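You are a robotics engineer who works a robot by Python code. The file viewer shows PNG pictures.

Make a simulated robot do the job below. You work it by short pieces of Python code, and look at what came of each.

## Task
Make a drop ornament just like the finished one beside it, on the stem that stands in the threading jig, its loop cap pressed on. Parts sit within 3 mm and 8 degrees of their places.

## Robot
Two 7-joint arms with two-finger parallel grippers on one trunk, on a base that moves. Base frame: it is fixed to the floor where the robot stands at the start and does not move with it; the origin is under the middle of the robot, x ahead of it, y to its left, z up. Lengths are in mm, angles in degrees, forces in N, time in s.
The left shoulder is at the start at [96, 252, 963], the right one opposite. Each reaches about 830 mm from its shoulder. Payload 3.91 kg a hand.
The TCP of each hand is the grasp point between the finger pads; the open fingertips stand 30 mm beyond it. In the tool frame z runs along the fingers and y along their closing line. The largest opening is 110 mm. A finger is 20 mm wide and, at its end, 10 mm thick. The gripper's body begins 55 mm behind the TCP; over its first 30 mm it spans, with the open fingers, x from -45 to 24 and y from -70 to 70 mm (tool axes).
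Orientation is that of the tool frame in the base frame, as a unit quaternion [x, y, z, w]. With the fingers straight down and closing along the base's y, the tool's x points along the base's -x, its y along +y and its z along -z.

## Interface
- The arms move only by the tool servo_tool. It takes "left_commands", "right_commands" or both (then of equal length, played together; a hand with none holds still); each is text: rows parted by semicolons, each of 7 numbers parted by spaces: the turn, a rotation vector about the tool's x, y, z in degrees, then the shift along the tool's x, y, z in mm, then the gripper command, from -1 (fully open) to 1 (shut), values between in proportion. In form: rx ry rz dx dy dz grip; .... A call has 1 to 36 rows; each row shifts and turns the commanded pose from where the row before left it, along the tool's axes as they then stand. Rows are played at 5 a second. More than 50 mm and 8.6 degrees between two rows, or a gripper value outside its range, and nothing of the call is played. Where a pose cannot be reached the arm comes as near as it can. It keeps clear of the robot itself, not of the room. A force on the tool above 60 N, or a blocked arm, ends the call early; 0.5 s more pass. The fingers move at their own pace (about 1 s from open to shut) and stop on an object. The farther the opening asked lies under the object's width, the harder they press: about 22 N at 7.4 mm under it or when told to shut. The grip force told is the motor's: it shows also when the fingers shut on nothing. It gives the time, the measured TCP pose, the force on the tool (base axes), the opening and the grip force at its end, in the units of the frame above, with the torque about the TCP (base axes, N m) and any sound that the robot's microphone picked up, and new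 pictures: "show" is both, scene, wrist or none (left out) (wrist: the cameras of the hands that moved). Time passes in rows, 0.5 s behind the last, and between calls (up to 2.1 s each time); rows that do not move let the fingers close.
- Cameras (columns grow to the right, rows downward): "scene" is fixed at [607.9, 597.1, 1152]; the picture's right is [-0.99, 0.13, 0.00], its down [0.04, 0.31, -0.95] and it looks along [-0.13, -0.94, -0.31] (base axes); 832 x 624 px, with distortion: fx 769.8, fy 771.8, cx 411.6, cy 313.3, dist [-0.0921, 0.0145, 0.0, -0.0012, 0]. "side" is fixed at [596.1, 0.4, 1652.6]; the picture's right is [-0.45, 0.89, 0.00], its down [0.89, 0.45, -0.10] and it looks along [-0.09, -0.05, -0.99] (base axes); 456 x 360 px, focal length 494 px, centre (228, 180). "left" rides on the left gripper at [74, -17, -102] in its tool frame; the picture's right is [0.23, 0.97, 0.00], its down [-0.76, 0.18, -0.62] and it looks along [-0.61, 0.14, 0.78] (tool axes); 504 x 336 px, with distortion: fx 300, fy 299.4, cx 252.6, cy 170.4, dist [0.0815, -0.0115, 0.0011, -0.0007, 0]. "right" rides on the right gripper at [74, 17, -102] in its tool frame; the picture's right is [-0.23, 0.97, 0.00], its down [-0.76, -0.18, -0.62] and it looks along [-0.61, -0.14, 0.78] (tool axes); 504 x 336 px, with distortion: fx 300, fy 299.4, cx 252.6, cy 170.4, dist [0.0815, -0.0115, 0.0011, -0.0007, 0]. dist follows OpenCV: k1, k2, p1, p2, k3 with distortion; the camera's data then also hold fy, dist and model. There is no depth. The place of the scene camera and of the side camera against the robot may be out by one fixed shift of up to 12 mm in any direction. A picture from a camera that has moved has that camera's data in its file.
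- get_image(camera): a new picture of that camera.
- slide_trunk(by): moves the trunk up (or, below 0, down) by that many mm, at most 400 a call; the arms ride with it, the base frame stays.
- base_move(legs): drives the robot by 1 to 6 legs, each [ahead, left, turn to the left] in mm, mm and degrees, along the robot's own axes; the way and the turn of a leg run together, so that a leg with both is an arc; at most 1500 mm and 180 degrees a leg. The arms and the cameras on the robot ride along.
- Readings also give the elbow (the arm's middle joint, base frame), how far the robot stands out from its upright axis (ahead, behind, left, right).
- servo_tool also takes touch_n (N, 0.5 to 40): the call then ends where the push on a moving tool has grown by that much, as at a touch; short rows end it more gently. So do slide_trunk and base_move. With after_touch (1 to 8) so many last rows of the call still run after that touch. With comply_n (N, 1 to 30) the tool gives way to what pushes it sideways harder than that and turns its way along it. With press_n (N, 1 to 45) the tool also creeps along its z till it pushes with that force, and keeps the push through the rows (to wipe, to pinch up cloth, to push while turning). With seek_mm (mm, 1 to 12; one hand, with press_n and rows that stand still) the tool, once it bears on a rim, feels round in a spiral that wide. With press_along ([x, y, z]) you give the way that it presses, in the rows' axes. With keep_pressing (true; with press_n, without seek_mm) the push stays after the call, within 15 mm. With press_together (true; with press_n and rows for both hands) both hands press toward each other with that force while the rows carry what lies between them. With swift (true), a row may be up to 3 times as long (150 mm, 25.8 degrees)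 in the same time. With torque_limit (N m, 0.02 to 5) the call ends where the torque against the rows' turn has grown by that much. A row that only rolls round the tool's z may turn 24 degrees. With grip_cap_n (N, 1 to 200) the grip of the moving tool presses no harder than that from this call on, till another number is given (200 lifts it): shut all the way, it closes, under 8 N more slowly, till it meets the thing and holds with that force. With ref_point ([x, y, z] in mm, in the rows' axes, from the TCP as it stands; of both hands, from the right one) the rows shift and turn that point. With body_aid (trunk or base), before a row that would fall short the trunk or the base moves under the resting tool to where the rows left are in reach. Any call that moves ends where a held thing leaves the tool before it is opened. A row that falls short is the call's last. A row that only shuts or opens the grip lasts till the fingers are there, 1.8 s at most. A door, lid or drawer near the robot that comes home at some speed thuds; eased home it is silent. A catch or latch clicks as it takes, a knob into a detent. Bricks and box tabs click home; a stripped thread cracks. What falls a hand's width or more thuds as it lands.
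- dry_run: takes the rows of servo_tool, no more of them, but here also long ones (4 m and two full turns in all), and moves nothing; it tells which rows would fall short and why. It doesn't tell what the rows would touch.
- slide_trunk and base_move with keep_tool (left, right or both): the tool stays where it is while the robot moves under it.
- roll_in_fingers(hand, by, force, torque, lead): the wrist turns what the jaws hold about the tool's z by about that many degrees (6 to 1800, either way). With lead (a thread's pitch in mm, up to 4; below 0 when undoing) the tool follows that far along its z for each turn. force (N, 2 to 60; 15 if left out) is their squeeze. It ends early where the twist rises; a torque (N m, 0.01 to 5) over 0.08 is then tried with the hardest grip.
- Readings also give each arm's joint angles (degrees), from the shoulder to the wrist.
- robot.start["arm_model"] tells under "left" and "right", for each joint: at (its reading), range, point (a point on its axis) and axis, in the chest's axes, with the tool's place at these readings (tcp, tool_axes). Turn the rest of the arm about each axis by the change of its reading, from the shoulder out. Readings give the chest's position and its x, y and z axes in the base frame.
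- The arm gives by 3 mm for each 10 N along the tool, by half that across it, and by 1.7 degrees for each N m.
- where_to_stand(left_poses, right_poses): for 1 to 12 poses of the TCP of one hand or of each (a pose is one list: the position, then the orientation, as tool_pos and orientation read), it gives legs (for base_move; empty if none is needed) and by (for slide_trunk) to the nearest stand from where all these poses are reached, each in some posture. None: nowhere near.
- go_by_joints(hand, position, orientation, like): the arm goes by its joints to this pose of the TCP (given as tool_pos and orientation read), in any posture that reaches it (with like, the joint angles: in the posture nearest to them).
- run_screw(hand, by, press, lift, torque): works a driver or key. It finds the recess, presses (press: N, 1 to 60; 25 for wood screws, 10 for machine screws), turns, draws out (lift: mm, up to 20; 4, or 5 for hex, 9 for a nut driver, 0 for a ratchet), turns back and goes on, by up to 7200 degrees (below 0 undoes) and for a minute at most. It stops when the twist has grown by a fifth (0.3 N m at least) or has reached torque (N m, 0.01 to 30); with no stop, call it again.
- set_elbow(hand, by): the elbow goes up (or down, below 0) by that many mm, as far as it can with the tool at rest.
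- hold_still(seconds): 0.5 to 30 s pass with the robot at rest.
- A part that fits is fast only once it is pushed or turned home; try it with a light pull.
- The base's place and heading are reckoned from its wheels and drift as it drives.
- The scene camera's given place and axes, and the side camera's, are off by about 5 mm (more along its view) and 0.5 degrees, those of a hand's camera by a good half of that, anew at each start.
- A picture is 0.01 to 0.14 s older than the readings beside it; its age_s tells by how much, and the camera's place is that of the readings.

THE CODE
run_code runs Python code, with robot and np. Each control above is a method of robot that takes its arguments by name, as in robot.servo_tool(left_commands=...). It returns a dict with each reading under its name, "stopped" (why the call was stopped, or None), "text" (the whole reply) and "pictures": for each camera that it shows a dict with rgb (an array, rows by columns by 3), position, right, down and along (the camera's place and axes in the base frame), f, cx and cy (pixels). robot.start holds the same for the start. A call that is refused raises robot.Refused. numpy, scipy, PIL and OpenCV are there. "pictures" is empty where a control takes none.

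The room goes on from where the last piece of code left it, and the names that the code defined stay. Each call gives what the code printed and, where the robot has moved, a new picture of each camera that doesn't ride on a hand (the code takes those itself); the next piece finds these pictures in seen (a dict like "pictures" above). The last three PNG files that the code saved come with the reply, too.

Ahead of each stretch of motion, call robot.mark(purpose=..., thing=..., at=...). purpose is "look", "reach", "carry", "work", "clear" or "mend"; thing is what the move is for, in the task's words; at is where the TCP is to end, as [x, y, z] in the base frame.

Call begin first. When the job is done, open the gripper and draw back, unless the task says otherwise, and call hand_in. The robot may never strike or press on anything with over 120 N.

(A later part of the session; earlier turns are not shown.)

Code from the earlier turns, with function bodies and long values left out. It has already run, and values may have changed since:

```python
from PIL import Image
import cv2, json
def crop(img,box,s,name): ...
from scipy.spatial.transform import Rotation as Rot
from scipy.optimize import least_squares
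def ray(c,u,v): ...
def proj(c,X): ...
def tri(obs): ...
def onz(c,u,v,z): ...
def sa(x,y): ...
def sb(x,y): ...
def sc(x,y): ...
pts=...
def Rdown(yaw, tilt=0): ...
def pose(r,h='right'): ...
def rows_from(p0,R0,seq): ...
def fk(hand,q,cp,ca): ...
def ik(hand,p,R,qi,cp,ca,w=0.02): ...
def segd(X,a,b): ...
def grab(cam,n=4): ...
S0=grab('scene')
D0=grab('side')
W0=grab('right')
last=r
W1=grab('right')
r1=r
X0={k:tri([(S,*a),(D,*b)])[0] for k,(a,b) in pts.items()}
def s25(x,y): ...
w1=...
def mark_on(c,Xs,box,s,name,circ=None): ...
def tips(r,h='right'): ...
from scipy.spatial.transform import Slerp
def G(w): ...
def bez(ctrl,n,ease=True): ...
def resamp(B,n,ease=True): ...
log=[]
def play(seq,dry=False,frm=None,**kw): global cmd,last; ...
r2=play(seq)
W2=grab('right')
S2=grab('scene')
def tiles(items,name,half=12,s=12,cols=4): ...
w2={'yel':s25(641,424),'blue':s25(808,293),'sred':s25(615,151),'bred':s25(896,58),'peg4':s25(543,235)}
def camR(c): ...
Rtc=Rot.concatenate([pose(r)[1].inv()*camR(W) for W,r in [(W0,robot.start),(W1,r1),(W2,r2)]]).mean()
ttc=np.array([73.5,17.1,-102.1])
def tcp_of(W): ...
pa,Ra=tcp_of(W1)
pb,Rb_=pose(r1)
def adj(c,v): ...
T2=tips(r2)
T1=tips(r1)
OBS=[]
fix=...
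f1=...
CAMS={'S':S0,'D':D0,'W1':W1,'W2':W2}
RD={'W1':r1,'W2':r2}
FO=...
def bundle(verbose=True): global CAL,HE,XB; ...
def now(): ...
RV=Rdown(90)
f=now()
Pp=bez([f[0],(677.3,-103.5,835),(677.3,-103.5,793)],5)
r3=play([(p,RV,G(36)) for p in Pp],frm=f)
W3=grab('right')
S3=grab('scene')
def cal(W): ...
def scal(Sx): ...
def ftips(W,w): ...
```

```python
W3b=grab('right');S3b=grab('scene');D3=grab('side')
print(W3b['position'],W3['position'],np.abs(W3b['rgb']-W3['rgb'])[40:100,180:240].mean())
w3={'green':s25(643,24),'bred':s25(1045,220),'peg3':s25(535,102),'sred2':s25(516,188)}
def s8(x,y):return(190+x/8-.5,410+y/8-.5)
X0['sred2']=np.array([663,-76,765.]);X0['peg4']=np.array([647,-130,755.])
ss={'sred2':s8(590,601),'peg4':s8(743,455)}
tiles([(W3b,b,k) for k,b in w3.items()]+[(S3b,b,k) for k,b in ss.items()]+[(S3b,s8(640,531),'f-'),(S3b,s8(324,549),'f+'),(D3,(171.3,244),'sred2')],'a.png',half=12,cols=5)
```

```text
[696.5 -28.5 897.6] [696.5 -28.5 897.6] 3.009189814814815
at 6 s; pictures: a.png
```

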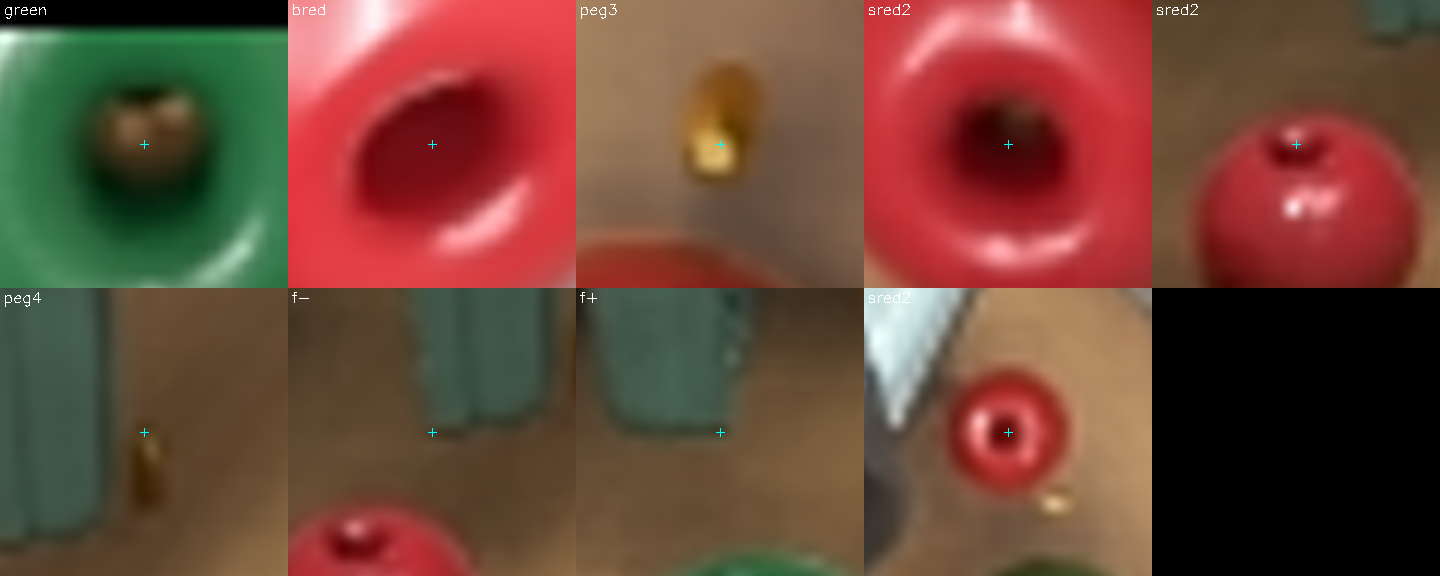

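```python
CAMS['W3']=W3;RD['W3']=r3
for k,uv in w3.items():OBS.append(('W3',k,np.array(uv)+{'green':(.4,1.3),'bred':(0,.4),'peg3':(-.4,.8),'sred2':(0,.1)}[k],.4))
OBS.append(('S','sred2',np.array(ss['sred2'])+(0,.1),.35));OBS.append(('D','sred2',np.array((171.0,244)),.3))
OBS.append(('S','peg4',np.array(ss['peg4'])+(.1,.4),.35));OBS.append(('W2','peg4',np.array(w2['peg4'])+(0,1),.6))
FO+=[('S','W3',1,-1,np.array(s8(640,531))+(-.2,.2),.4),('S','W3',1,1,np.array(s8(324,549))+(.5,.3),.4)]
import inspect
SIGW=[1.0]*3+[.1]*3
def bundle(verbose=True):
    global CAL,XB,HE
    names=sorted({o[1] for o in OBS});cn=list(CAMS)
    x0=np.r_[np.zeros(6*len(cn)+6),1,0.3,np.concatenate([X0[k] for k in names])]
    def un(x):
        v={c:x[6*i:6*i+6] for i,c in enumerate(cn)};n=6*len(cn);he=x[n:n+6];dl,ep=x[n+6:n+8]
        X=dict(zip(names,x[n+8:].reshape(-1,3)))
        C0={c:adj(CAMS[c],v[c]) for c in cn};C={c:(adj(C0[c],he) if c[0]=='W' else C0[c]) for c in cn}
        return v,he,dl,ep,X,C0,C
    def f(x):
        v,he,dl,ep,X,C0,C=un(x);r=[]
        for c,k,uv,s in OBS:r+=list((proj(C[c],X[k])-uv)/s)
        for c,w,sx,sy,uv,s in FO:
            p,R=tcp_of(C0[w]);r+=list((proj(C[c],p+R.apply([sx*(10-ep),sy*(RD[w]['right_width']/2+dl),29.8]))-uv)/s)
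        for c in cn:r+=list(v[c]/(SIGW if c[0]=='W' else [8]*3+[.5]*3))
        r+=list(he/([2]*3+[.3]*3))+[(dl-1)/.7,(ep-.3)/.4]
        for grp in [('boardc1','boardc2','boardc3','boardc4'),('peg1','peg2','peg3','peg4'),('green','purple'),('blue','white'),('sred','sred2')]:
            z=np.array([X[k][2] for k in grp]);r+=list((z-z.mean())/.15)
        r+=list((X['stemtop']-X['stembase'])[:2]/1.)
        return np.array(r)
    s=least_squares(f,x0,loss='soft_l1',f_scale=1.5)
    v,HE,dl,ep,XB,C0,CAL=un(s.x)
    if verbose:
        print('cost',s.cost,len(s.fun)-len(x0),'he',HE,dl,ep)
        for c in cn:print(c,v[c])
        for k in names:print(k,XB[k],[(c,np.round(proj(CAL[c],XB[k])-uv,1).tolist()) for c,kk,uv,_ in OBS if kk==k])
        print(s.fun[2*len(OBS):2*len(OBS)+2*len(FO)])
        for c in cn:
            if c[0]=='W':print(c,'tcp',tcp_of(C0[c])[0],pose(RD[c])[0],tcp_of(CAMS[c])[0],fk('right',RD[c]['right_joint angles'],np.array([162.5,-4.8,974.4]),r1['chest axes'])[0])
    return C0
C0=bundle()
```

```text
cost 22.671488299452633 99 he [0.14 1.27 1.12 0.1  0.4  0.06] 0.9706480019813692 0.23119149869517605
S [-1.89 -0.   10.07  0.05 -0.04 -0.03]
D [ 7.09  0.14  4.63 -0.26 -0.31 -0.19]
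W1 [ 0.23 -0.16 -0.48  0.01  0.05 -0.01]
W2 [ 0.45 -0.24 -0.83  0.01  0.01 -0.  ]
W3 [ 0.05  0.23  1.12  0.   -0.    0.03]
blue [ 723.83 -152.47  775.48] [('S', [-0.0, 0.1]), ('D', [-0.1, 0.1]), ('W1', [0.0, 0.1]), ('W2', [-0.1, 0.0])]
boardc1 [ 591.12 -205.82  748.93] [('S', [-0.0, -0.1]), ('D', [0.2, 0.0]), ('W1', [-0.1, 0.1])]
boardc2 [803.67 -10.65 748.91] [('S', [-0.5, -0.3]), ('D', [0.1, -0.3]), ('W1', [0.3, -0.5])]
boardc3 [676.11  34.46 748.96] [('S', [0.0, 0.1]), ('D', [-0.1, -0.0])]
boardc4 [ 718.25 -250.58  748.96] [('S', [-0.4, 0.0]), ('D', [0.2, -0.1]), ('W1', [-0.2, -0.2])]
bred [745.51 -90.2  787.92] [('S', [0.3, 0.2]), ('D', [0.1, 0.0]), ('W1', [-0.0, 0.5]), ('W2', [0.2, -0.1]), ('W3', [-0.1, 0.2])]
green [692.57 -54.06 772.53] [('S', [0.2, 0.2]), ('D', [-0.5, 0.2]), ('W1', [-0.0, 0.3]), ('W3', [-0.1, -0.0])]
peg1 [ 626.8  -188.07  755.96] [('S', [-0.2, 0.1]), ('D', [-0.5, -0.1]), ('W1', [0.3, -0.3])]
peg2 [ 701.58 -214.75  755.92] [('S', [0.1, -0.1]), ('D', [-0.3, 0.0]), ('W1', [0.3, -0.0])]
peg3 [670.77 -64.43 755.96] [('S', [0.2, -0.1]), ('D', [0.2, 0.1]), ('W1', [-0.4, -0.2]), ('W3', [0.1, -0.1])]
peg4 [ 648.72 -126.03  755.91] [('S', [-0.1, -0.2]), ('W2', [-0.3, -0.1])]
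purple [767.9  -28.11 772.51] [('S', [0.1, 0.1]), ('D', [-0.1, -0.1]), ('W1', [0.1, 0.3])]
sred [ 677.45 -102.98  765.73] [('S', [-0.0, 0.3]), ('D', [-0.0, 0.2]), ('W1', [0.2, 0.1]), ('W2', [-0.1, 0.3])]
sred2 [665.07 -74.76 765.72] [('W3', [-0.0, 0.0]), ('S', [0.1, -0.0]), ('D', [0.0, 0.2])]
stembase [579.48  12.92 775.48] [('S', [-0.0, -0.1]), ('D', [0.1, 0.1]), ('W1', [-0.1, -0.1])]
stemtop [579.75  12.2  894.98] [('S', [-0.2, 0.0]), ('D', [0.2, -0.2])]
tablec [ 460.97 -177.71  741.75] [('S', [-0.0, 0.0]), ('D', [0.0, -0.0])]
white [692.65  -1.32 775.47] [('S', [-0.2, -0.0]), ('D', [0.1, -0.2])]
yel [ 662.87 -203.78  757.48] [('S', [0.1, -0.1]), ('D', [0.1, 0.2]), ('W1', [-0.2, -0.1]), ('W2', [0.1, -0.1])]
[-0.04 -0.46  0.38  0.05  0.15  0.34  0.24  0.04  0.28  0.09  0.27  0.1
 -0.51 -0.37  0.5  -0.74 -0.01  0.49  0.35 -0.16  0.68 -0.12]
W1 tcp [ 549.24 -202.24 1035.88] [ 548.1 -202.5 1034.3] [ 549.68 -202.58 1035.62] [ 548.8  -202.89 1035.28]
W2 tcp [ 679.62 -107.01  872.29] [ 678.9 -107.   872.4] [ 679.01 -107.62  871.82] [ 679.31 -106.72  871.  ]
W3 tcp [ 678.93 -102.39  794.47] [ 678.5 -102.3  792.5] [ 679.08 -101.53  795.21] [ 678.42 -101.41  792.82]
at 6 s; pictures: none, as the robot has not moved
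```

```python
f=tcp_of(C0['W3']);R60=Rdown(60)
tgt=np.array([665.07,-74.76,784.5])
robot.mark(purpose='reach',thing='small red bead',at=[665,-75,782])
n=8
Pp=bez([f[0],f[0]+(0,0,22),tgt+(0,0,28),tgt+(0,0,28),tgt],n)
sl=Slerp([0,1],Rot.concatenate([f[1],R60]))
print(Pp)
r4=play([(Pp[i],sl(min(1,(i+1)/5)),G(36)) for i in range(n)],frm=f)
W4=grab('right');S4=grab('scene');print(tcp_of(W4)[0],(tcp_of(W4)[1]*R60.inv()).as_rotvec(degrees=True))
mark_on(cal(W4),list(XB.values())+ftips(W4,r4['right_width']),(0,0,504,336),2.5,'a.png')
mark_on(scal(S4),list(XB.values())+ftips(W4,r4['right_width']),(200,430,320,530),8,'b.png')
```

```text
[[ 678.7  -101.93  798.81]
 [ 677.21  -98.94  805.07]
 [ 673.81  -92.17  809.81]
 [ 669.4   -83.38  810.61]
 [ 665.98  -76.56  804.85]
 [ 665.17  -74.95  796.05]
 [ 665.07  -74.77  788.88]
 [ 665.07  -74.76  784.5 ]]
t 8.5 stopped None pos [665.6 -73.8 782.2] err [ 0.53  0.96 -2.3 ] rot err [-0.21  0.14  0.  ]
{'right_orientation': [0.866, 0.5, -0.002, 0.001], 'right_wrist_force': [0.2, 0.2, -0.3], 'right_ft_torque': [0.0, 0.03, 0.0], 'right_width': 35.7, 'right_gripper_force': 0.1, 'right_joint angles': [140.9, 35.0, -106.3, 97.3, -80.3, 80.4, 11.9], 'right_elbow': [543.4, -353.2, 1021.0], "right joints allow a turn about the tool's z of": [160.0, -180.0], 'robot x, y, heading': [86.1, -21.6, 12.1], 'chest position': [163.1, -5.0, 974.3]}
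[665.63 -74.99 782.07] [-0.38  0.   -0.11]
at 8 s; pictures: scene, side, a.png, b.png
```

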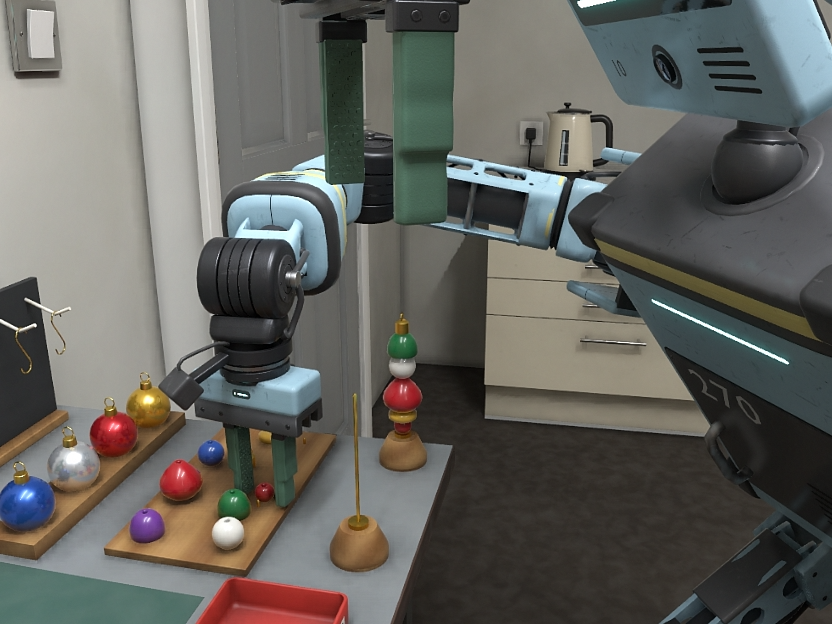

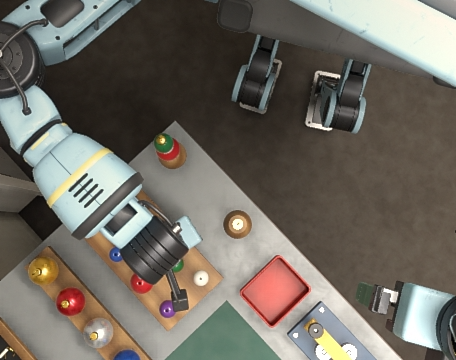

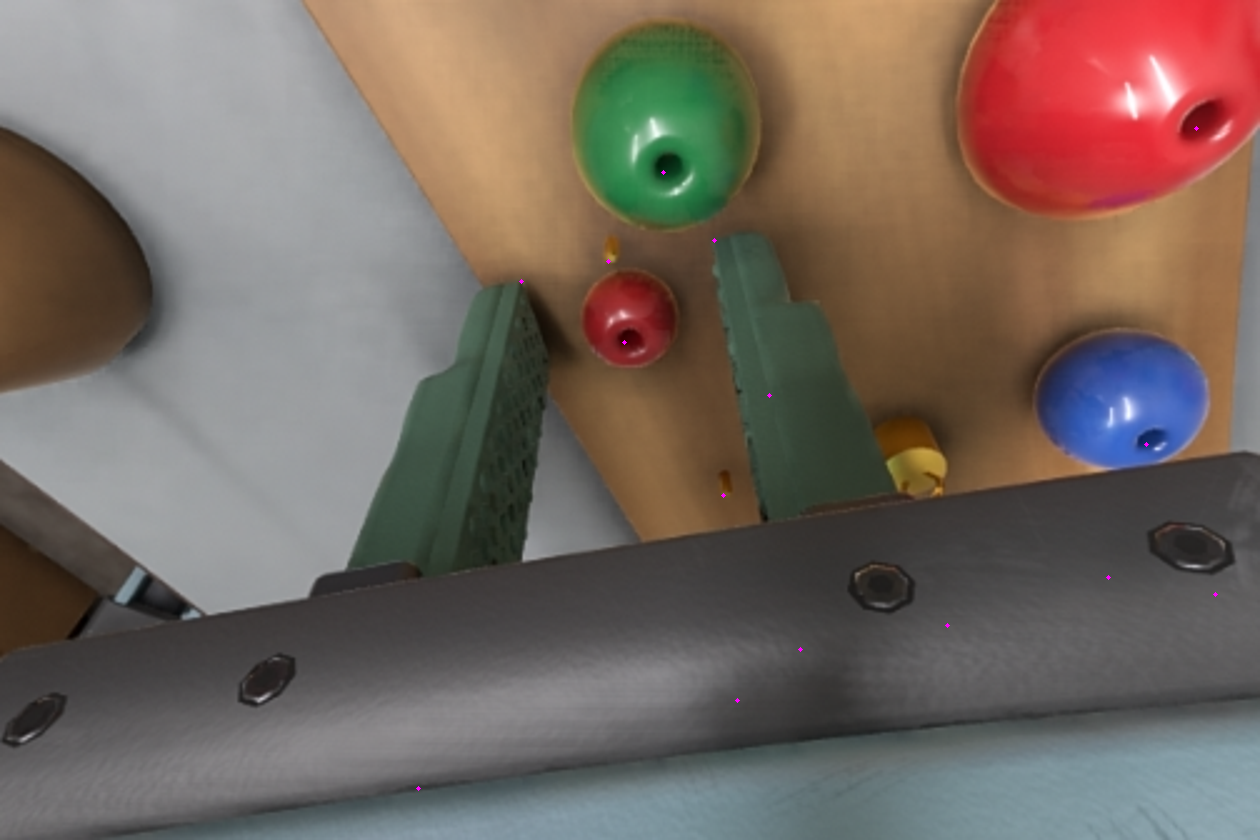

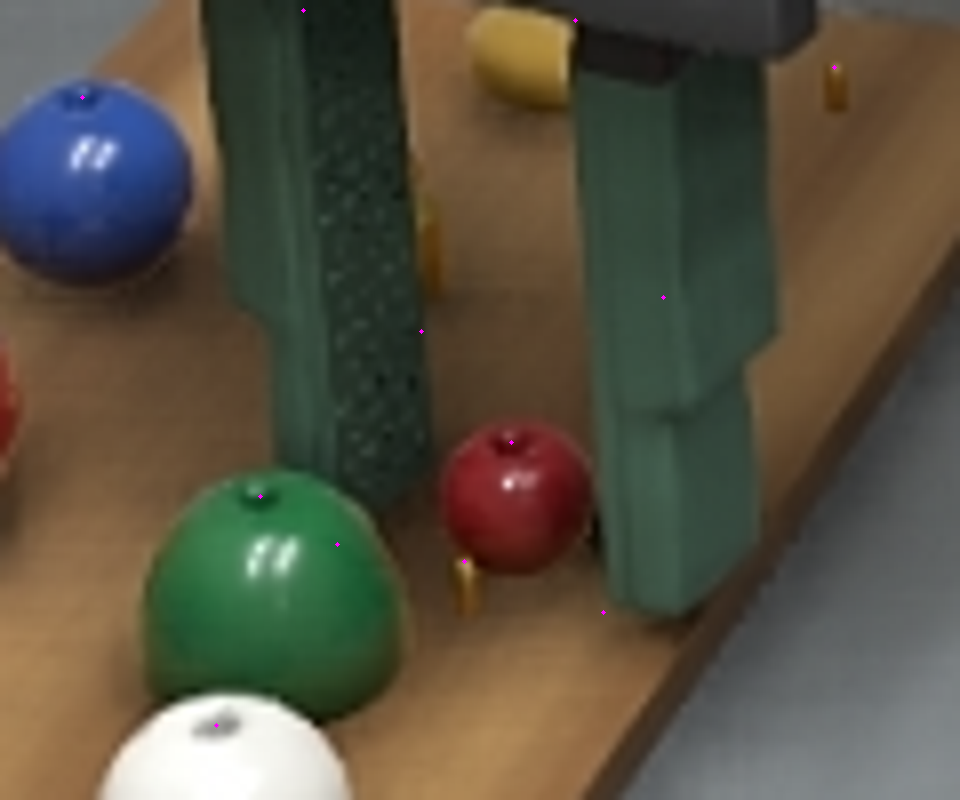

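```python
w4={'green':s25(667.5,166),'bred':s25(1204,121),'peg3':s25(611,258),'sred2':s25(629,340),'blue':s25(1152,440),'peg4':s25(726,494)}
tiles([(W4,b,k) for k,b in w4.items()]+[(S4,(200+609/8-.5,430+602/8-.5),'f-')],'a.png',half=12,cols=4)
CAMS['W4']=W4;RD['W4']=r4
for k,uv in w4.items():OBS.append(('W4',k,np.array(uv),.45))
FO+=[('S','W4',1,-1,np.array((200+609/8-.5,430+602/8-.5)),.5)]
C0=bundle()
p,R=tcp_of(C0['W4']);print(R.inv().apply(XB['sred2']-(0,0,8.3)-p))
```

```text
cost 26.205295879352686 113 he [0.21 1.36 1.32 0.15 0.37 0.07] 0.9326131355921966 0.24852788368372022
S [-2.29  0.18  9.27  0.05 -0.02 -0.04]
D [ 6.74  0.27  4.07 -0.26 -0.3  -0.18]
W1 [ 0.17 -0.01 -0.57 -0.01  0.04 -0.01]
W2 [ 0.7  -0.36 -0.75  0.    0.02 -0.01]
W3 [0.32 0.05 1.24 0.   0.   0.02]
W4 [-0.45  0.37  0.17  0.03 -0.02  0.02]
blue [ 724.14 -152.64  775.09] [('S', [-0.0, 0.1]), ('D', [-0.1, 0.1]), ('W1', [0.0, 0.1]), ('W2', [-0.1, 0.0]), ('W4', [-0.0, 0.1])]
boardc1 [ 591.25 -206.01  748.55] [('S', [-0.0, -0.0]), ('D', [0.2, 0.0]), ('W1', [-0.2, 0.1])]
boardc2 [804.08 -10.71 748.52] [('S', [-0.5, -0.4]), ('D', [0.1, -0.3]), ('W1', [0.3, -0.4])]
boardc3 [676.4   34.49 748.58] [('S', [0.0, 0.1]), ('D', [-0.1, -0.0])]
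boardc4 [ 718.49 -250.85  748.58] [('S', [-0.3, 0.1]), ('D', [0.2, -0.1]), ('W1', [-0.2, -0.2])]
bred [745.83 -90.34 787.48] [('S', [0.3, 0.3]), ('D', [0.1, 0.0]), ('W1', [-0.0, 0.5]), ('W2', [0.2, -0.2]), ('W3', [-0.1, 0.2]), ('W4', [0.0, 0.1])]
green [692.88 -54.13 772.08] [('S', [0.2, 0.3]), ('D', [-0.5, 0.2]), ('W1', [-0.0, 0.3]), ('W3', [-0.0, -0.2]), ('W4', [0.0, 0.3])]
peg1 [ 626.95 -188.22  755.67] [('S', [-0.2, 0.1]), ('D', [-0.5, -0.1]), ('W1', [0.3, -0.3])]
peg2 [ 701.79 -214.94  755.62] [('S', [0.1, -0.1]), ('D', [-0.3, 0.0]), ('W1', [0.4, 0.0])]
peg3 [671.   -64.48 755.67] [('S', [0.2, -0.2]), ('D', [0.2, 0.1]), ('W1', [-0.3, -0.2]), ('W3', [0.0, -0.1]), ('W4', [0.2, -0.1])]
peg4 [ 648.82 -126.26  755.63] [('S', [-0.0, -0.3]), ('W2', [-0.4, 0.1]), ('W4', [0.0, -0.3])]
purple [768.28 -28.21 772.07] [('S', [0.1, 0.1]), ('D', [-0.1, -0.1]), ('W1', [0.1, 0.3])]
sred [ 677.7  -103.09  765.38] [('S', [-0.0, 0.3]), ('D', [-0.0, 0.2]), ('W1', [0.2, 0.1]), ('W2', [-0.1, 0.3])]
sred2 [665.33 -74.97 765.37] [('W3', [0.0, 0.3]), ('S', [0.1, -0.1]), ('D', [-0.1, 0.2]), ('W4', [-0.3, -0.3])]
stembase [579.67  12.93 775.14] [('S', [-0.1, -0.1]), ('D', [0.1, 0.1]), ('W1', [-0.1, -0.1])]
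stemtop [579.95  12.19 894.77] [('S', [-0.2, 0.0]), ('D', [0.2, -0.2])]
tablec [ 460.96 -177.81  741.46] [('S', [-0.1, 0.0]), ('D', [0.0, -0.1])]
white [692.96  -1.35 775.08] [('S', [-0.2, -0.0]), ('D', [0.1, -0.2])]
yel [ 663.09 -203.95  757.11] [('S', [0.1, -0.1]), ('D', [0.2, 0.2]), ('W1', [-0.2, -0.1]), ('W2', [0.0, -0.0])]
[ 0.01 -0.44  0.3   0.06  0.17  0.34  0.19  0.11  0.37  0.02  0.23  0.14
 -0.41 -0.43  0.36 -0.98  0.08  0.23  0.08 -0.38  0.69 -0.36  0.14  1.71]
W1 tcp [ 549.33 -202.3  1036.07] [ 548.1 -202.5 1034.3] [ 549.68 -202.58 1035.62] [ 548.8  -202.89 1035.28]
W2 tcp [ 679.9  -107.06  872.18] [ 678.9 -107.   872.4] [ 679.01 -107.62  871.82] [ 679.31 -106.72  871.  ]
W3 tcp [ 679.22 -102.38  794.27] [ 678.5 -102.3  792.5] [ 679.08 -101.53  795.21] [ 678.42 -101.41  792.82]
W4 tcp [665.03 -74.9  782.14] [665.6 -73.8 782.2] [665.63 -74.99 782.07] [664.53 -74.24 782.41]
[ 0.23  0.21 25.07]
at 8 s; pictures: a.png
```

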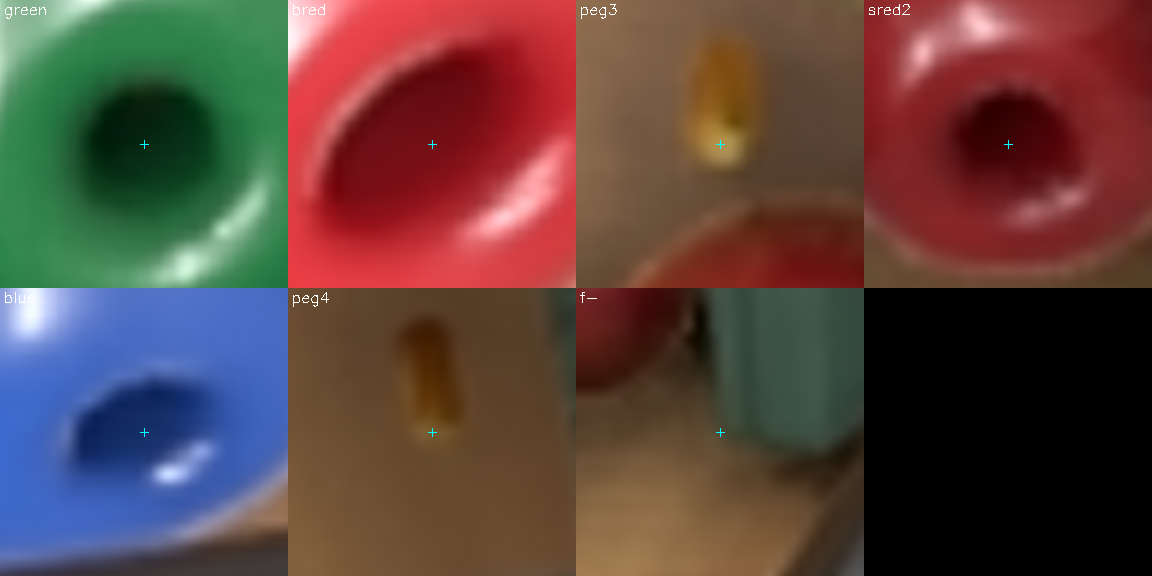

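```python
FO.pop()
def rowsg(txt,**kw):
    global last
    r=robot.servo_tool(right_commands=txt,**kw);last=r;log.append(r)
    print({k:v for k,v in r.items() if not k.startswith('left') and k not in('text','pictures','chest axes','stands out','trunk travel left (down, up)')})
    return r
r5=rowsg('0 0 0 0 0 0 1',grip_cap_n=15)
W5=grab('right');S5=grab('scene')
def side_by(imgs,box,s,name):
    L=[]
    for c in imgs:
        im=Image.fromarray(np.asarray(c['rgb']).astype(np.uint8)).crop(box);L.append(np.array(im.resize((int(im.width*s),int(im.height*s)),Image.BICUBIC)))
    Image.fromarray(np.hstack(L)).save(name)
side_by([W4,W5],(200,80,305,175),7,'a.png')
side_by([S4,S5],(235,465,300,515),10,'b.png')
```

```text
{'stopped': None, 't': 9.4, 'right_tool_pos': [665.6, -73.8, 782.1], 'right_orientation': [0.866, 0.5, -0.002, 0.001], 'right_wrist_force': [-0.7, -0.3, -0.1], 'right_mean force': [0.06, 0.13, 0.28], 'right_ft_torque': [0.0, -0.03, -0.02], 'right_width': 17.8, 'right_gripper_force': 14.1, 'right_joint angles': [140.9, 35.0, -106.3, 97.3, -80.3, 80.4, 11.9], 'right_elbow': [545.8, -351.5, 1017.6], "right joints allow a turn about the tool's z of": [160.0, -180.0], 'robot x, y, heading': [86.1, -21.6, 12.1], 'chest position': [163.1, -5.0, 974.3]}
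at 9 s; pictures: scene, side, a.png, b.png
```

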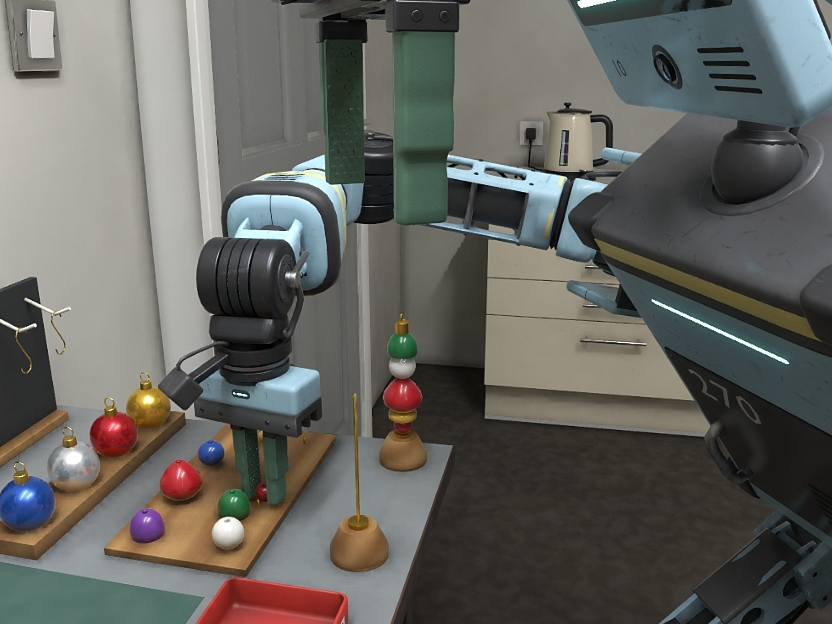

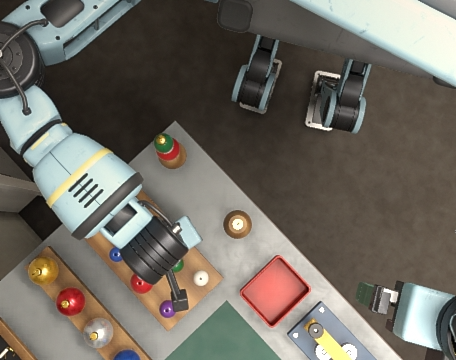

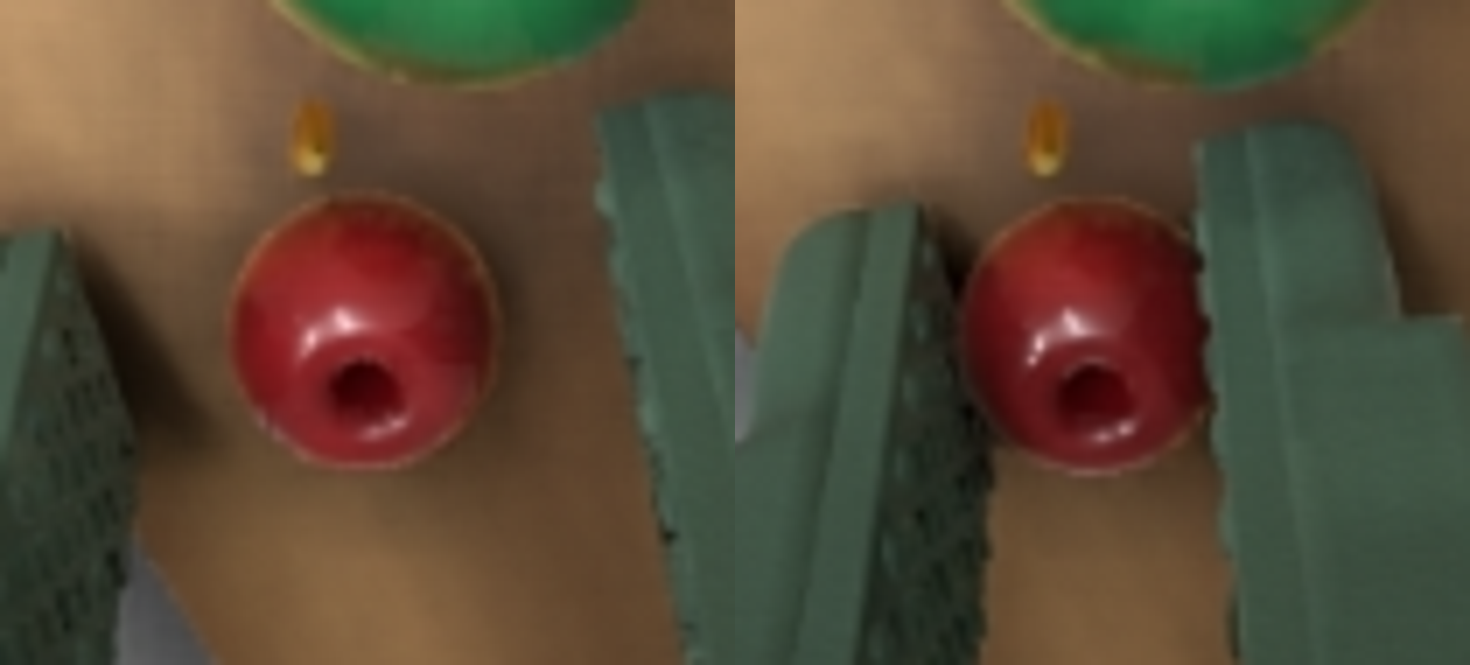

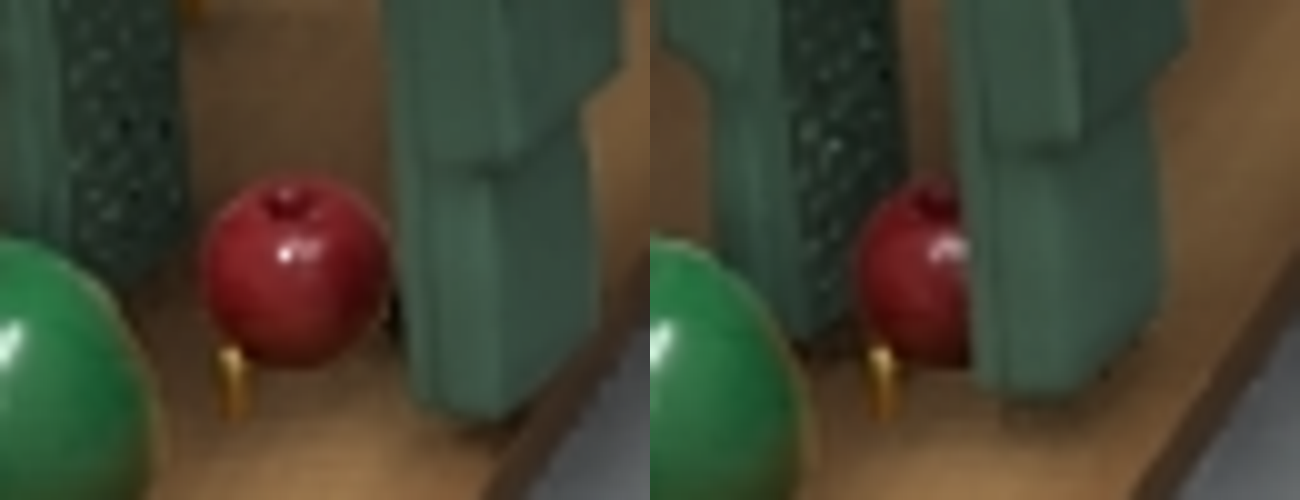

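```python
f=tcp_of(C0['W4']);RS=Rdown(88)
tgt=np.array([579.9,12.2,950])
robot.mark(purpose='carry',thing='small red bead',at=[580,12,846])
n=11
Pp=bez([f[0],f[0]+(0,0,110),(655,-65,975),(590,2,970),tgt],n)
sl=Slerp([0,1],Rot.concatenate([f[1],RS]))
print(Pp)
seq=[(Pp[i],sl(np.clip((i-.5)/7,0,1)),1) for i in range(n)]
play(seq,frm=f,dry=True)
r6=play(seq,frm=f)
W6=grab('right');S6=grab('scene');print(tcp_of(W6)[0],(tcp_of(W6)[1]*RS.inv()).as_rotvec(degrees=True))
mark_on(cal(W6),list(XB.values())+ftips(W6,r6['right_width']),(0,0,504,336),2.5,'a.png')
crop(S6['rgb'],(320,335,390,425),11,'b.png')
crop(W6['rgb'],(190,0,310,170),6,'c.png')
```

```text
[[664.98 -74.85 794.19]
 [664.65 -74.52 813.01]
 [663.6  -73.47 837.05]
 [661.1  -70.94 864.66]
 [656.05 -65.8  893.86]
 [647.06 -56.62 921.83]
 [633.26 -42.49 944.35]
 [616.17 -24.96 957.28]
 [599.58  -7.94 960.42]
 [586.75   5.22 956.79]
 [579.9   12.2  950.  ]]
every row is in reach
t 12.1 stopped None pos [579.    9.4 949.1] err [-0.9 -2.8 -0.9] rot err [0.08 0.08 0.22]
{'right_orientation': [0.718, 0.696, 0.0, -0.001], 'right_wrist_force': [0.1, -0.2, -0.6], 'right_ft_torque': [0.0, 0.02, 0.02], 'right_width': 17.8, 'right_gripper_force': 14.6, 'right_joint angles': [155.4, 23.7, -94.5, 97.6, -64.1, 93.3, -2.6], 'right_elbow': [525.2, -293.5, 1106.2], "right joints allow a turn about the tool's z of": [180.0, -170.0], 'robot x, y, heading': [86.1, -21.6, 12.1], 'chest position': [163.2, -5.1, 974.3]}
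[580.16   9.2  948.87] [ 0.16 -0.07  0.07]
at 12 s; pictures: scene, side, a.png, b.png, c.png
```

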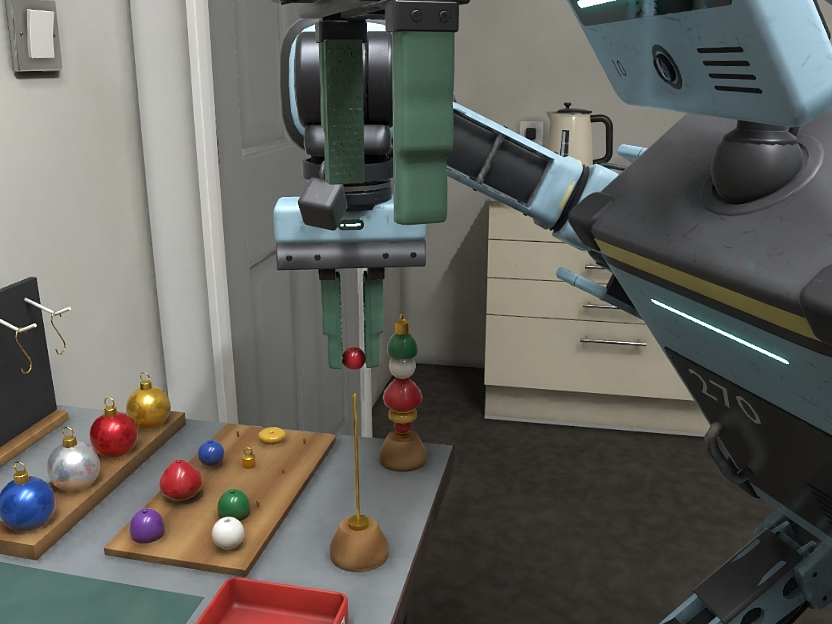

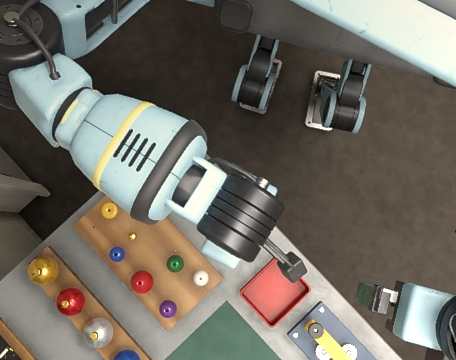

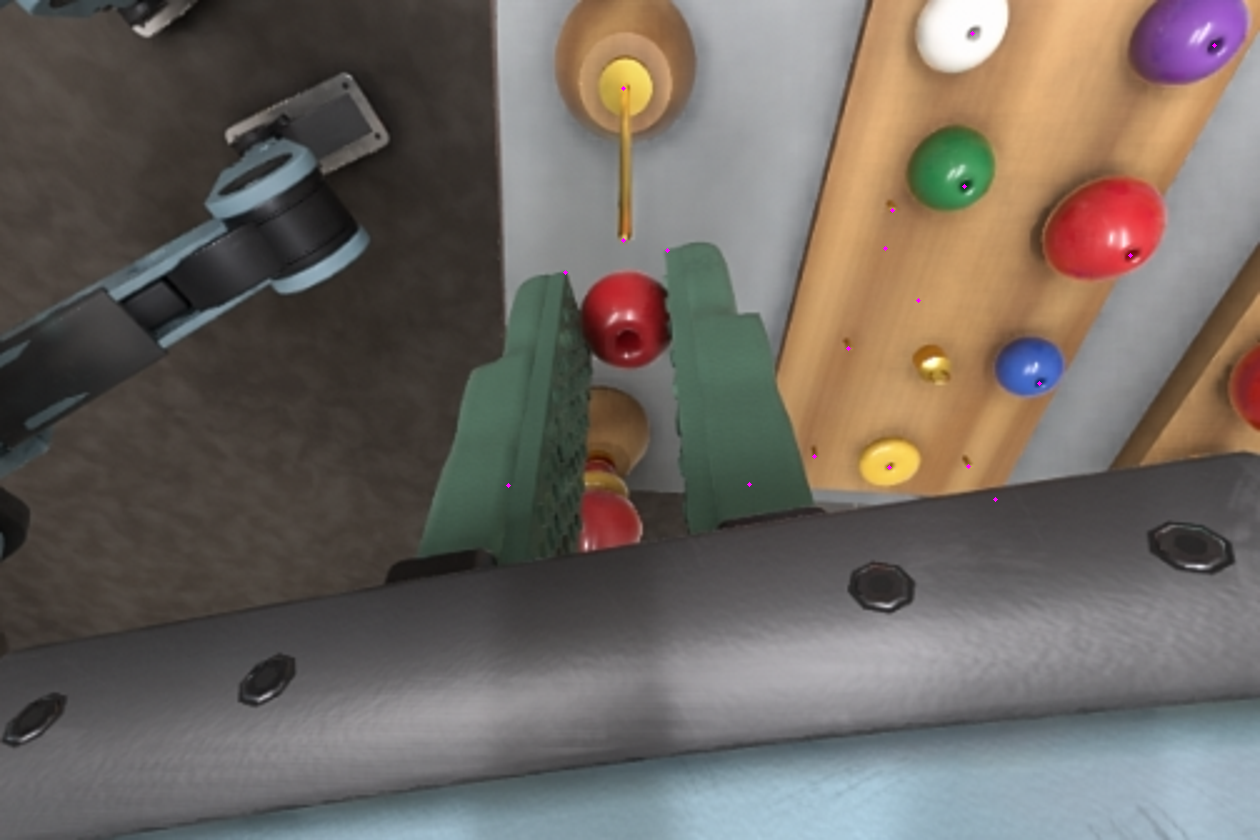

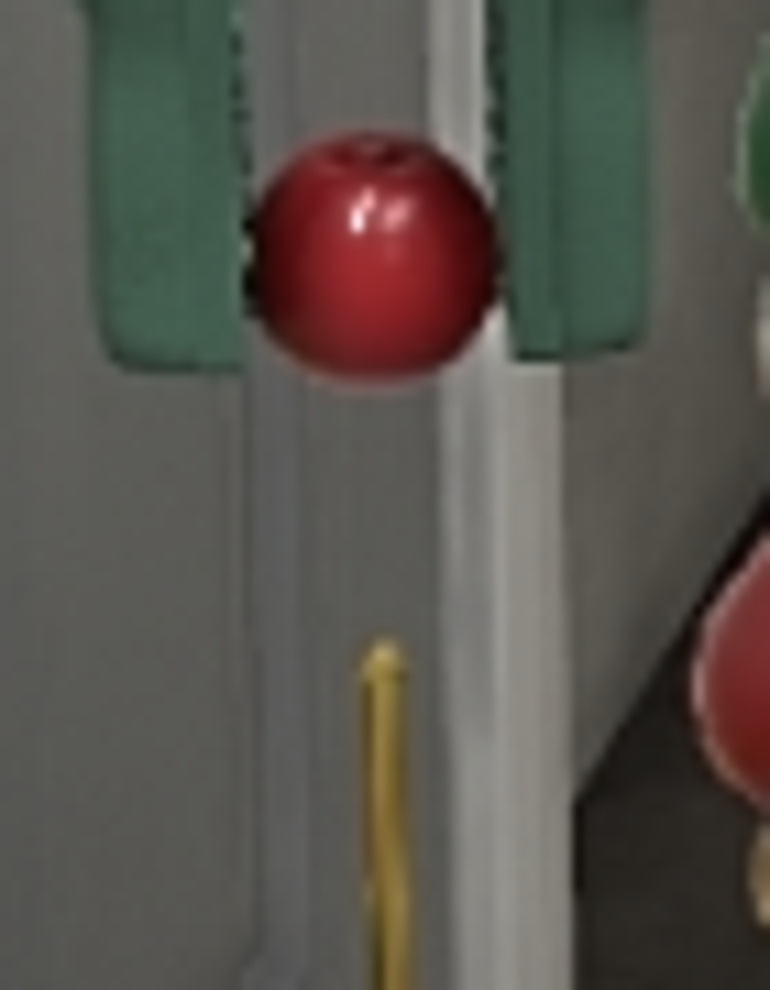

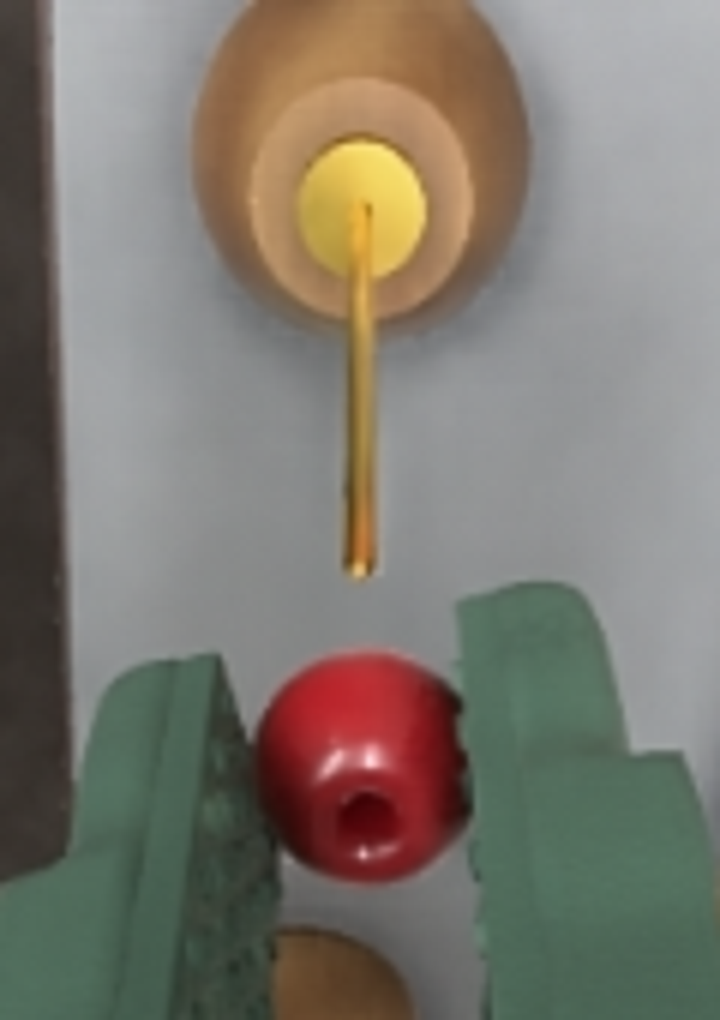

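```python
from scipy.ndimage import map_coordinates, gaussian_filter1d
W6b=grab('right',8);S6b=grab('scene');print(tcp_of(W6b)[0],np.abs(S6b['rgb']-S6['rgb'])[260:380,310:400].mean())
def samp(img,uv):
    return np.stack([map_coordinates(np.asarray(img[...,k],float),[uv[...,1],uv[...,0]],order=3,mode='nearest') for k in range(3)],-1)
def edges(c,uv,nrm,w=2.5,mode='rgb'):
    t=np.arange(-w-1,w+1.01,.1)
    V=samp(c['rgb'],uv[:,None,:]+t[None,:,None]*nrm[:,None,:])
    if mode=='y':V=(V@np.array([.299,.587,.114]))[...,None]
    g=np.linalg.norm(gaussian_filter1d(V,4,axis=1,order=1),axis=2);g[:,:10]=0;g[:,-10:]=0
    i=g.argmax(1);return uv+t[i][:,None]*nrm,g.max(1)*10
def rays(c,uv):
    K=np.array([[c['f'],0,c['cx']],[0,c.get('fy',c['f']),c['cy']],[0,0,1]])
    p=cv2.undistortPointsIter(np.array(uv,float).reshape(-1,1,2),K,np.array(c.get('dist',np.zeros(5)),float),None,None,(3,50,1e-10))[:,0]
    r=p[:,:1]*c['right']+p[:,1:]*c['down']+c['along'];return r/np.linalg.norm(r,axis=1,keepdims=True)
def fitsphere(c,X,rad,w=4):
    o=c['position'];d=X-o;a=np.arcsin(rad/np.linalg.norm(d));d=d/np.linalg.norm(d)
    for it in range(3):
        e1=np.cross(d,c['down']);e1/=np.linalg.norm(e1);e2=np.cross(d,e1);th=np.linspace(0,2*np.pi,90,endpoint=False)
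        circ=lambda a:proj(c,o+100*(np.cos(a)*d+np.sin(a)*(np.cos(th)[:,None]*e1+np.sin(th)[:,None]*e2)))
        uv=circ(a);n=circ(a*1.01)-uv;n/=np.linalg.norm(n,axis=1,keepdims=True)
        E,g=edges(c,uv,n,w if it==0 else 1.5);rr=rays(c,E)
        def f(x):
            dd=d+x[0]*e1+x[1]*e2;dd/=np.linalg.norm(dd);return (np.arccos(rr@dd)-x[2])*c['f']
        s=least_squares(f,[0,0,a],loss='cauchy',f_scale=.3,x_scale=1e-3);d=d+s.x[0]*e1+s.x[1]*e2;d/=np.linalg.norm(d);a=s.x[2]
    return proj(c,o+100*d),a,E,np.median(np.abs(s.fun))
def overlay(items,name,H=700):
    L=[]
    for c,cen,half,layers in items:
        s=H/(2*half);M=np.array([[1/s,0,cen[0]-half+0.5/s],[0,1/s,cen[1]-half+0.5/s]])
        t=np.clip(cv2.warpAffine(np.asarray(c['rgb']).astype(np.float32),M,(H,H),flags=cv2.INTER_CUBIC|cv2.WARP_INVERSE_MAP),0,255).astype(np.uint8)
        for uvs,col in zip(layers,[(0,255,255),(255,0,255),(0,0,255),(255,255,0)]):
            for u,v in np.atleast_2d(uvs):cv2.circle(t,(int(round((u-cen[0]+half)*s-.5)),int(round((v-cen[1]+half)*s-.5))),2,col,-1)
        L.append(t)
    Image.fromarray(np.hstack(L)).save(name)
cw=cal(W6b);cs=scal(S6b);p,R=tcp_of(W6b);Xg=p+R.apply([0,0,25])
a=fitsphere(cw,Xg,9);b=fitsphere(cs,Xg,9)
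Xc,e=tri([(cw,*a[0]),(cs,*b[0])]);print(Xc,e,R.inv().apply(Xc-p),a[3],b[3],np.sin(a[1])*np.linalg.norm(Xc-cw['position']),np.sin(b[1])*np.linalg.norm(Xc-cs['position']))
overlay([(cw,a[0],26,[a[2],a[0],proj(cw,Xc+(0,0,8.3))]),(cs,b[0],16,[b[2],b[0],proj(cs,Xc+(0,0,8.3))])],'a.png')
tw=(190+359.5/6-.5,572/6-.5);ts=(320+384/11-.5,335+642/11-.5)
print(tw,ts,pts['stemtop'][0],tri([(cw,*tw),(cs,*ts)]))
overlay([(cw,tw,8,[tw]),(cs,ts,8,[ts])],'b.png',600)
L6=['stembase','white','purple','green','bred','blue','yel','peg1','peg2','peg3','peg4']
tiles([(cw,proj(cw,XB[k]),k) for k in L6],'c.png',half=13,s=11,cols=4)
```

```text
[580.16   9.2  948.87] 0.4369367283950617
[579.86   8.69 924.  ] [0.25324991336169655, 0.2532499133616625] [-0.59 -0.32 24.87] 0.19920042900645996 0.19653267901335575 9.183711417672823 9.223906262504379
(249.41666666666666, 94.83333333333333) (354.4090909090909, 392.8636363636364) (354.25, 393.25) (array([580.13,  12.65, 895.25]), [0.4174904533714869, 0.41749045337139984])
at 12 s; pictures: a.png, b.png, c.png
```

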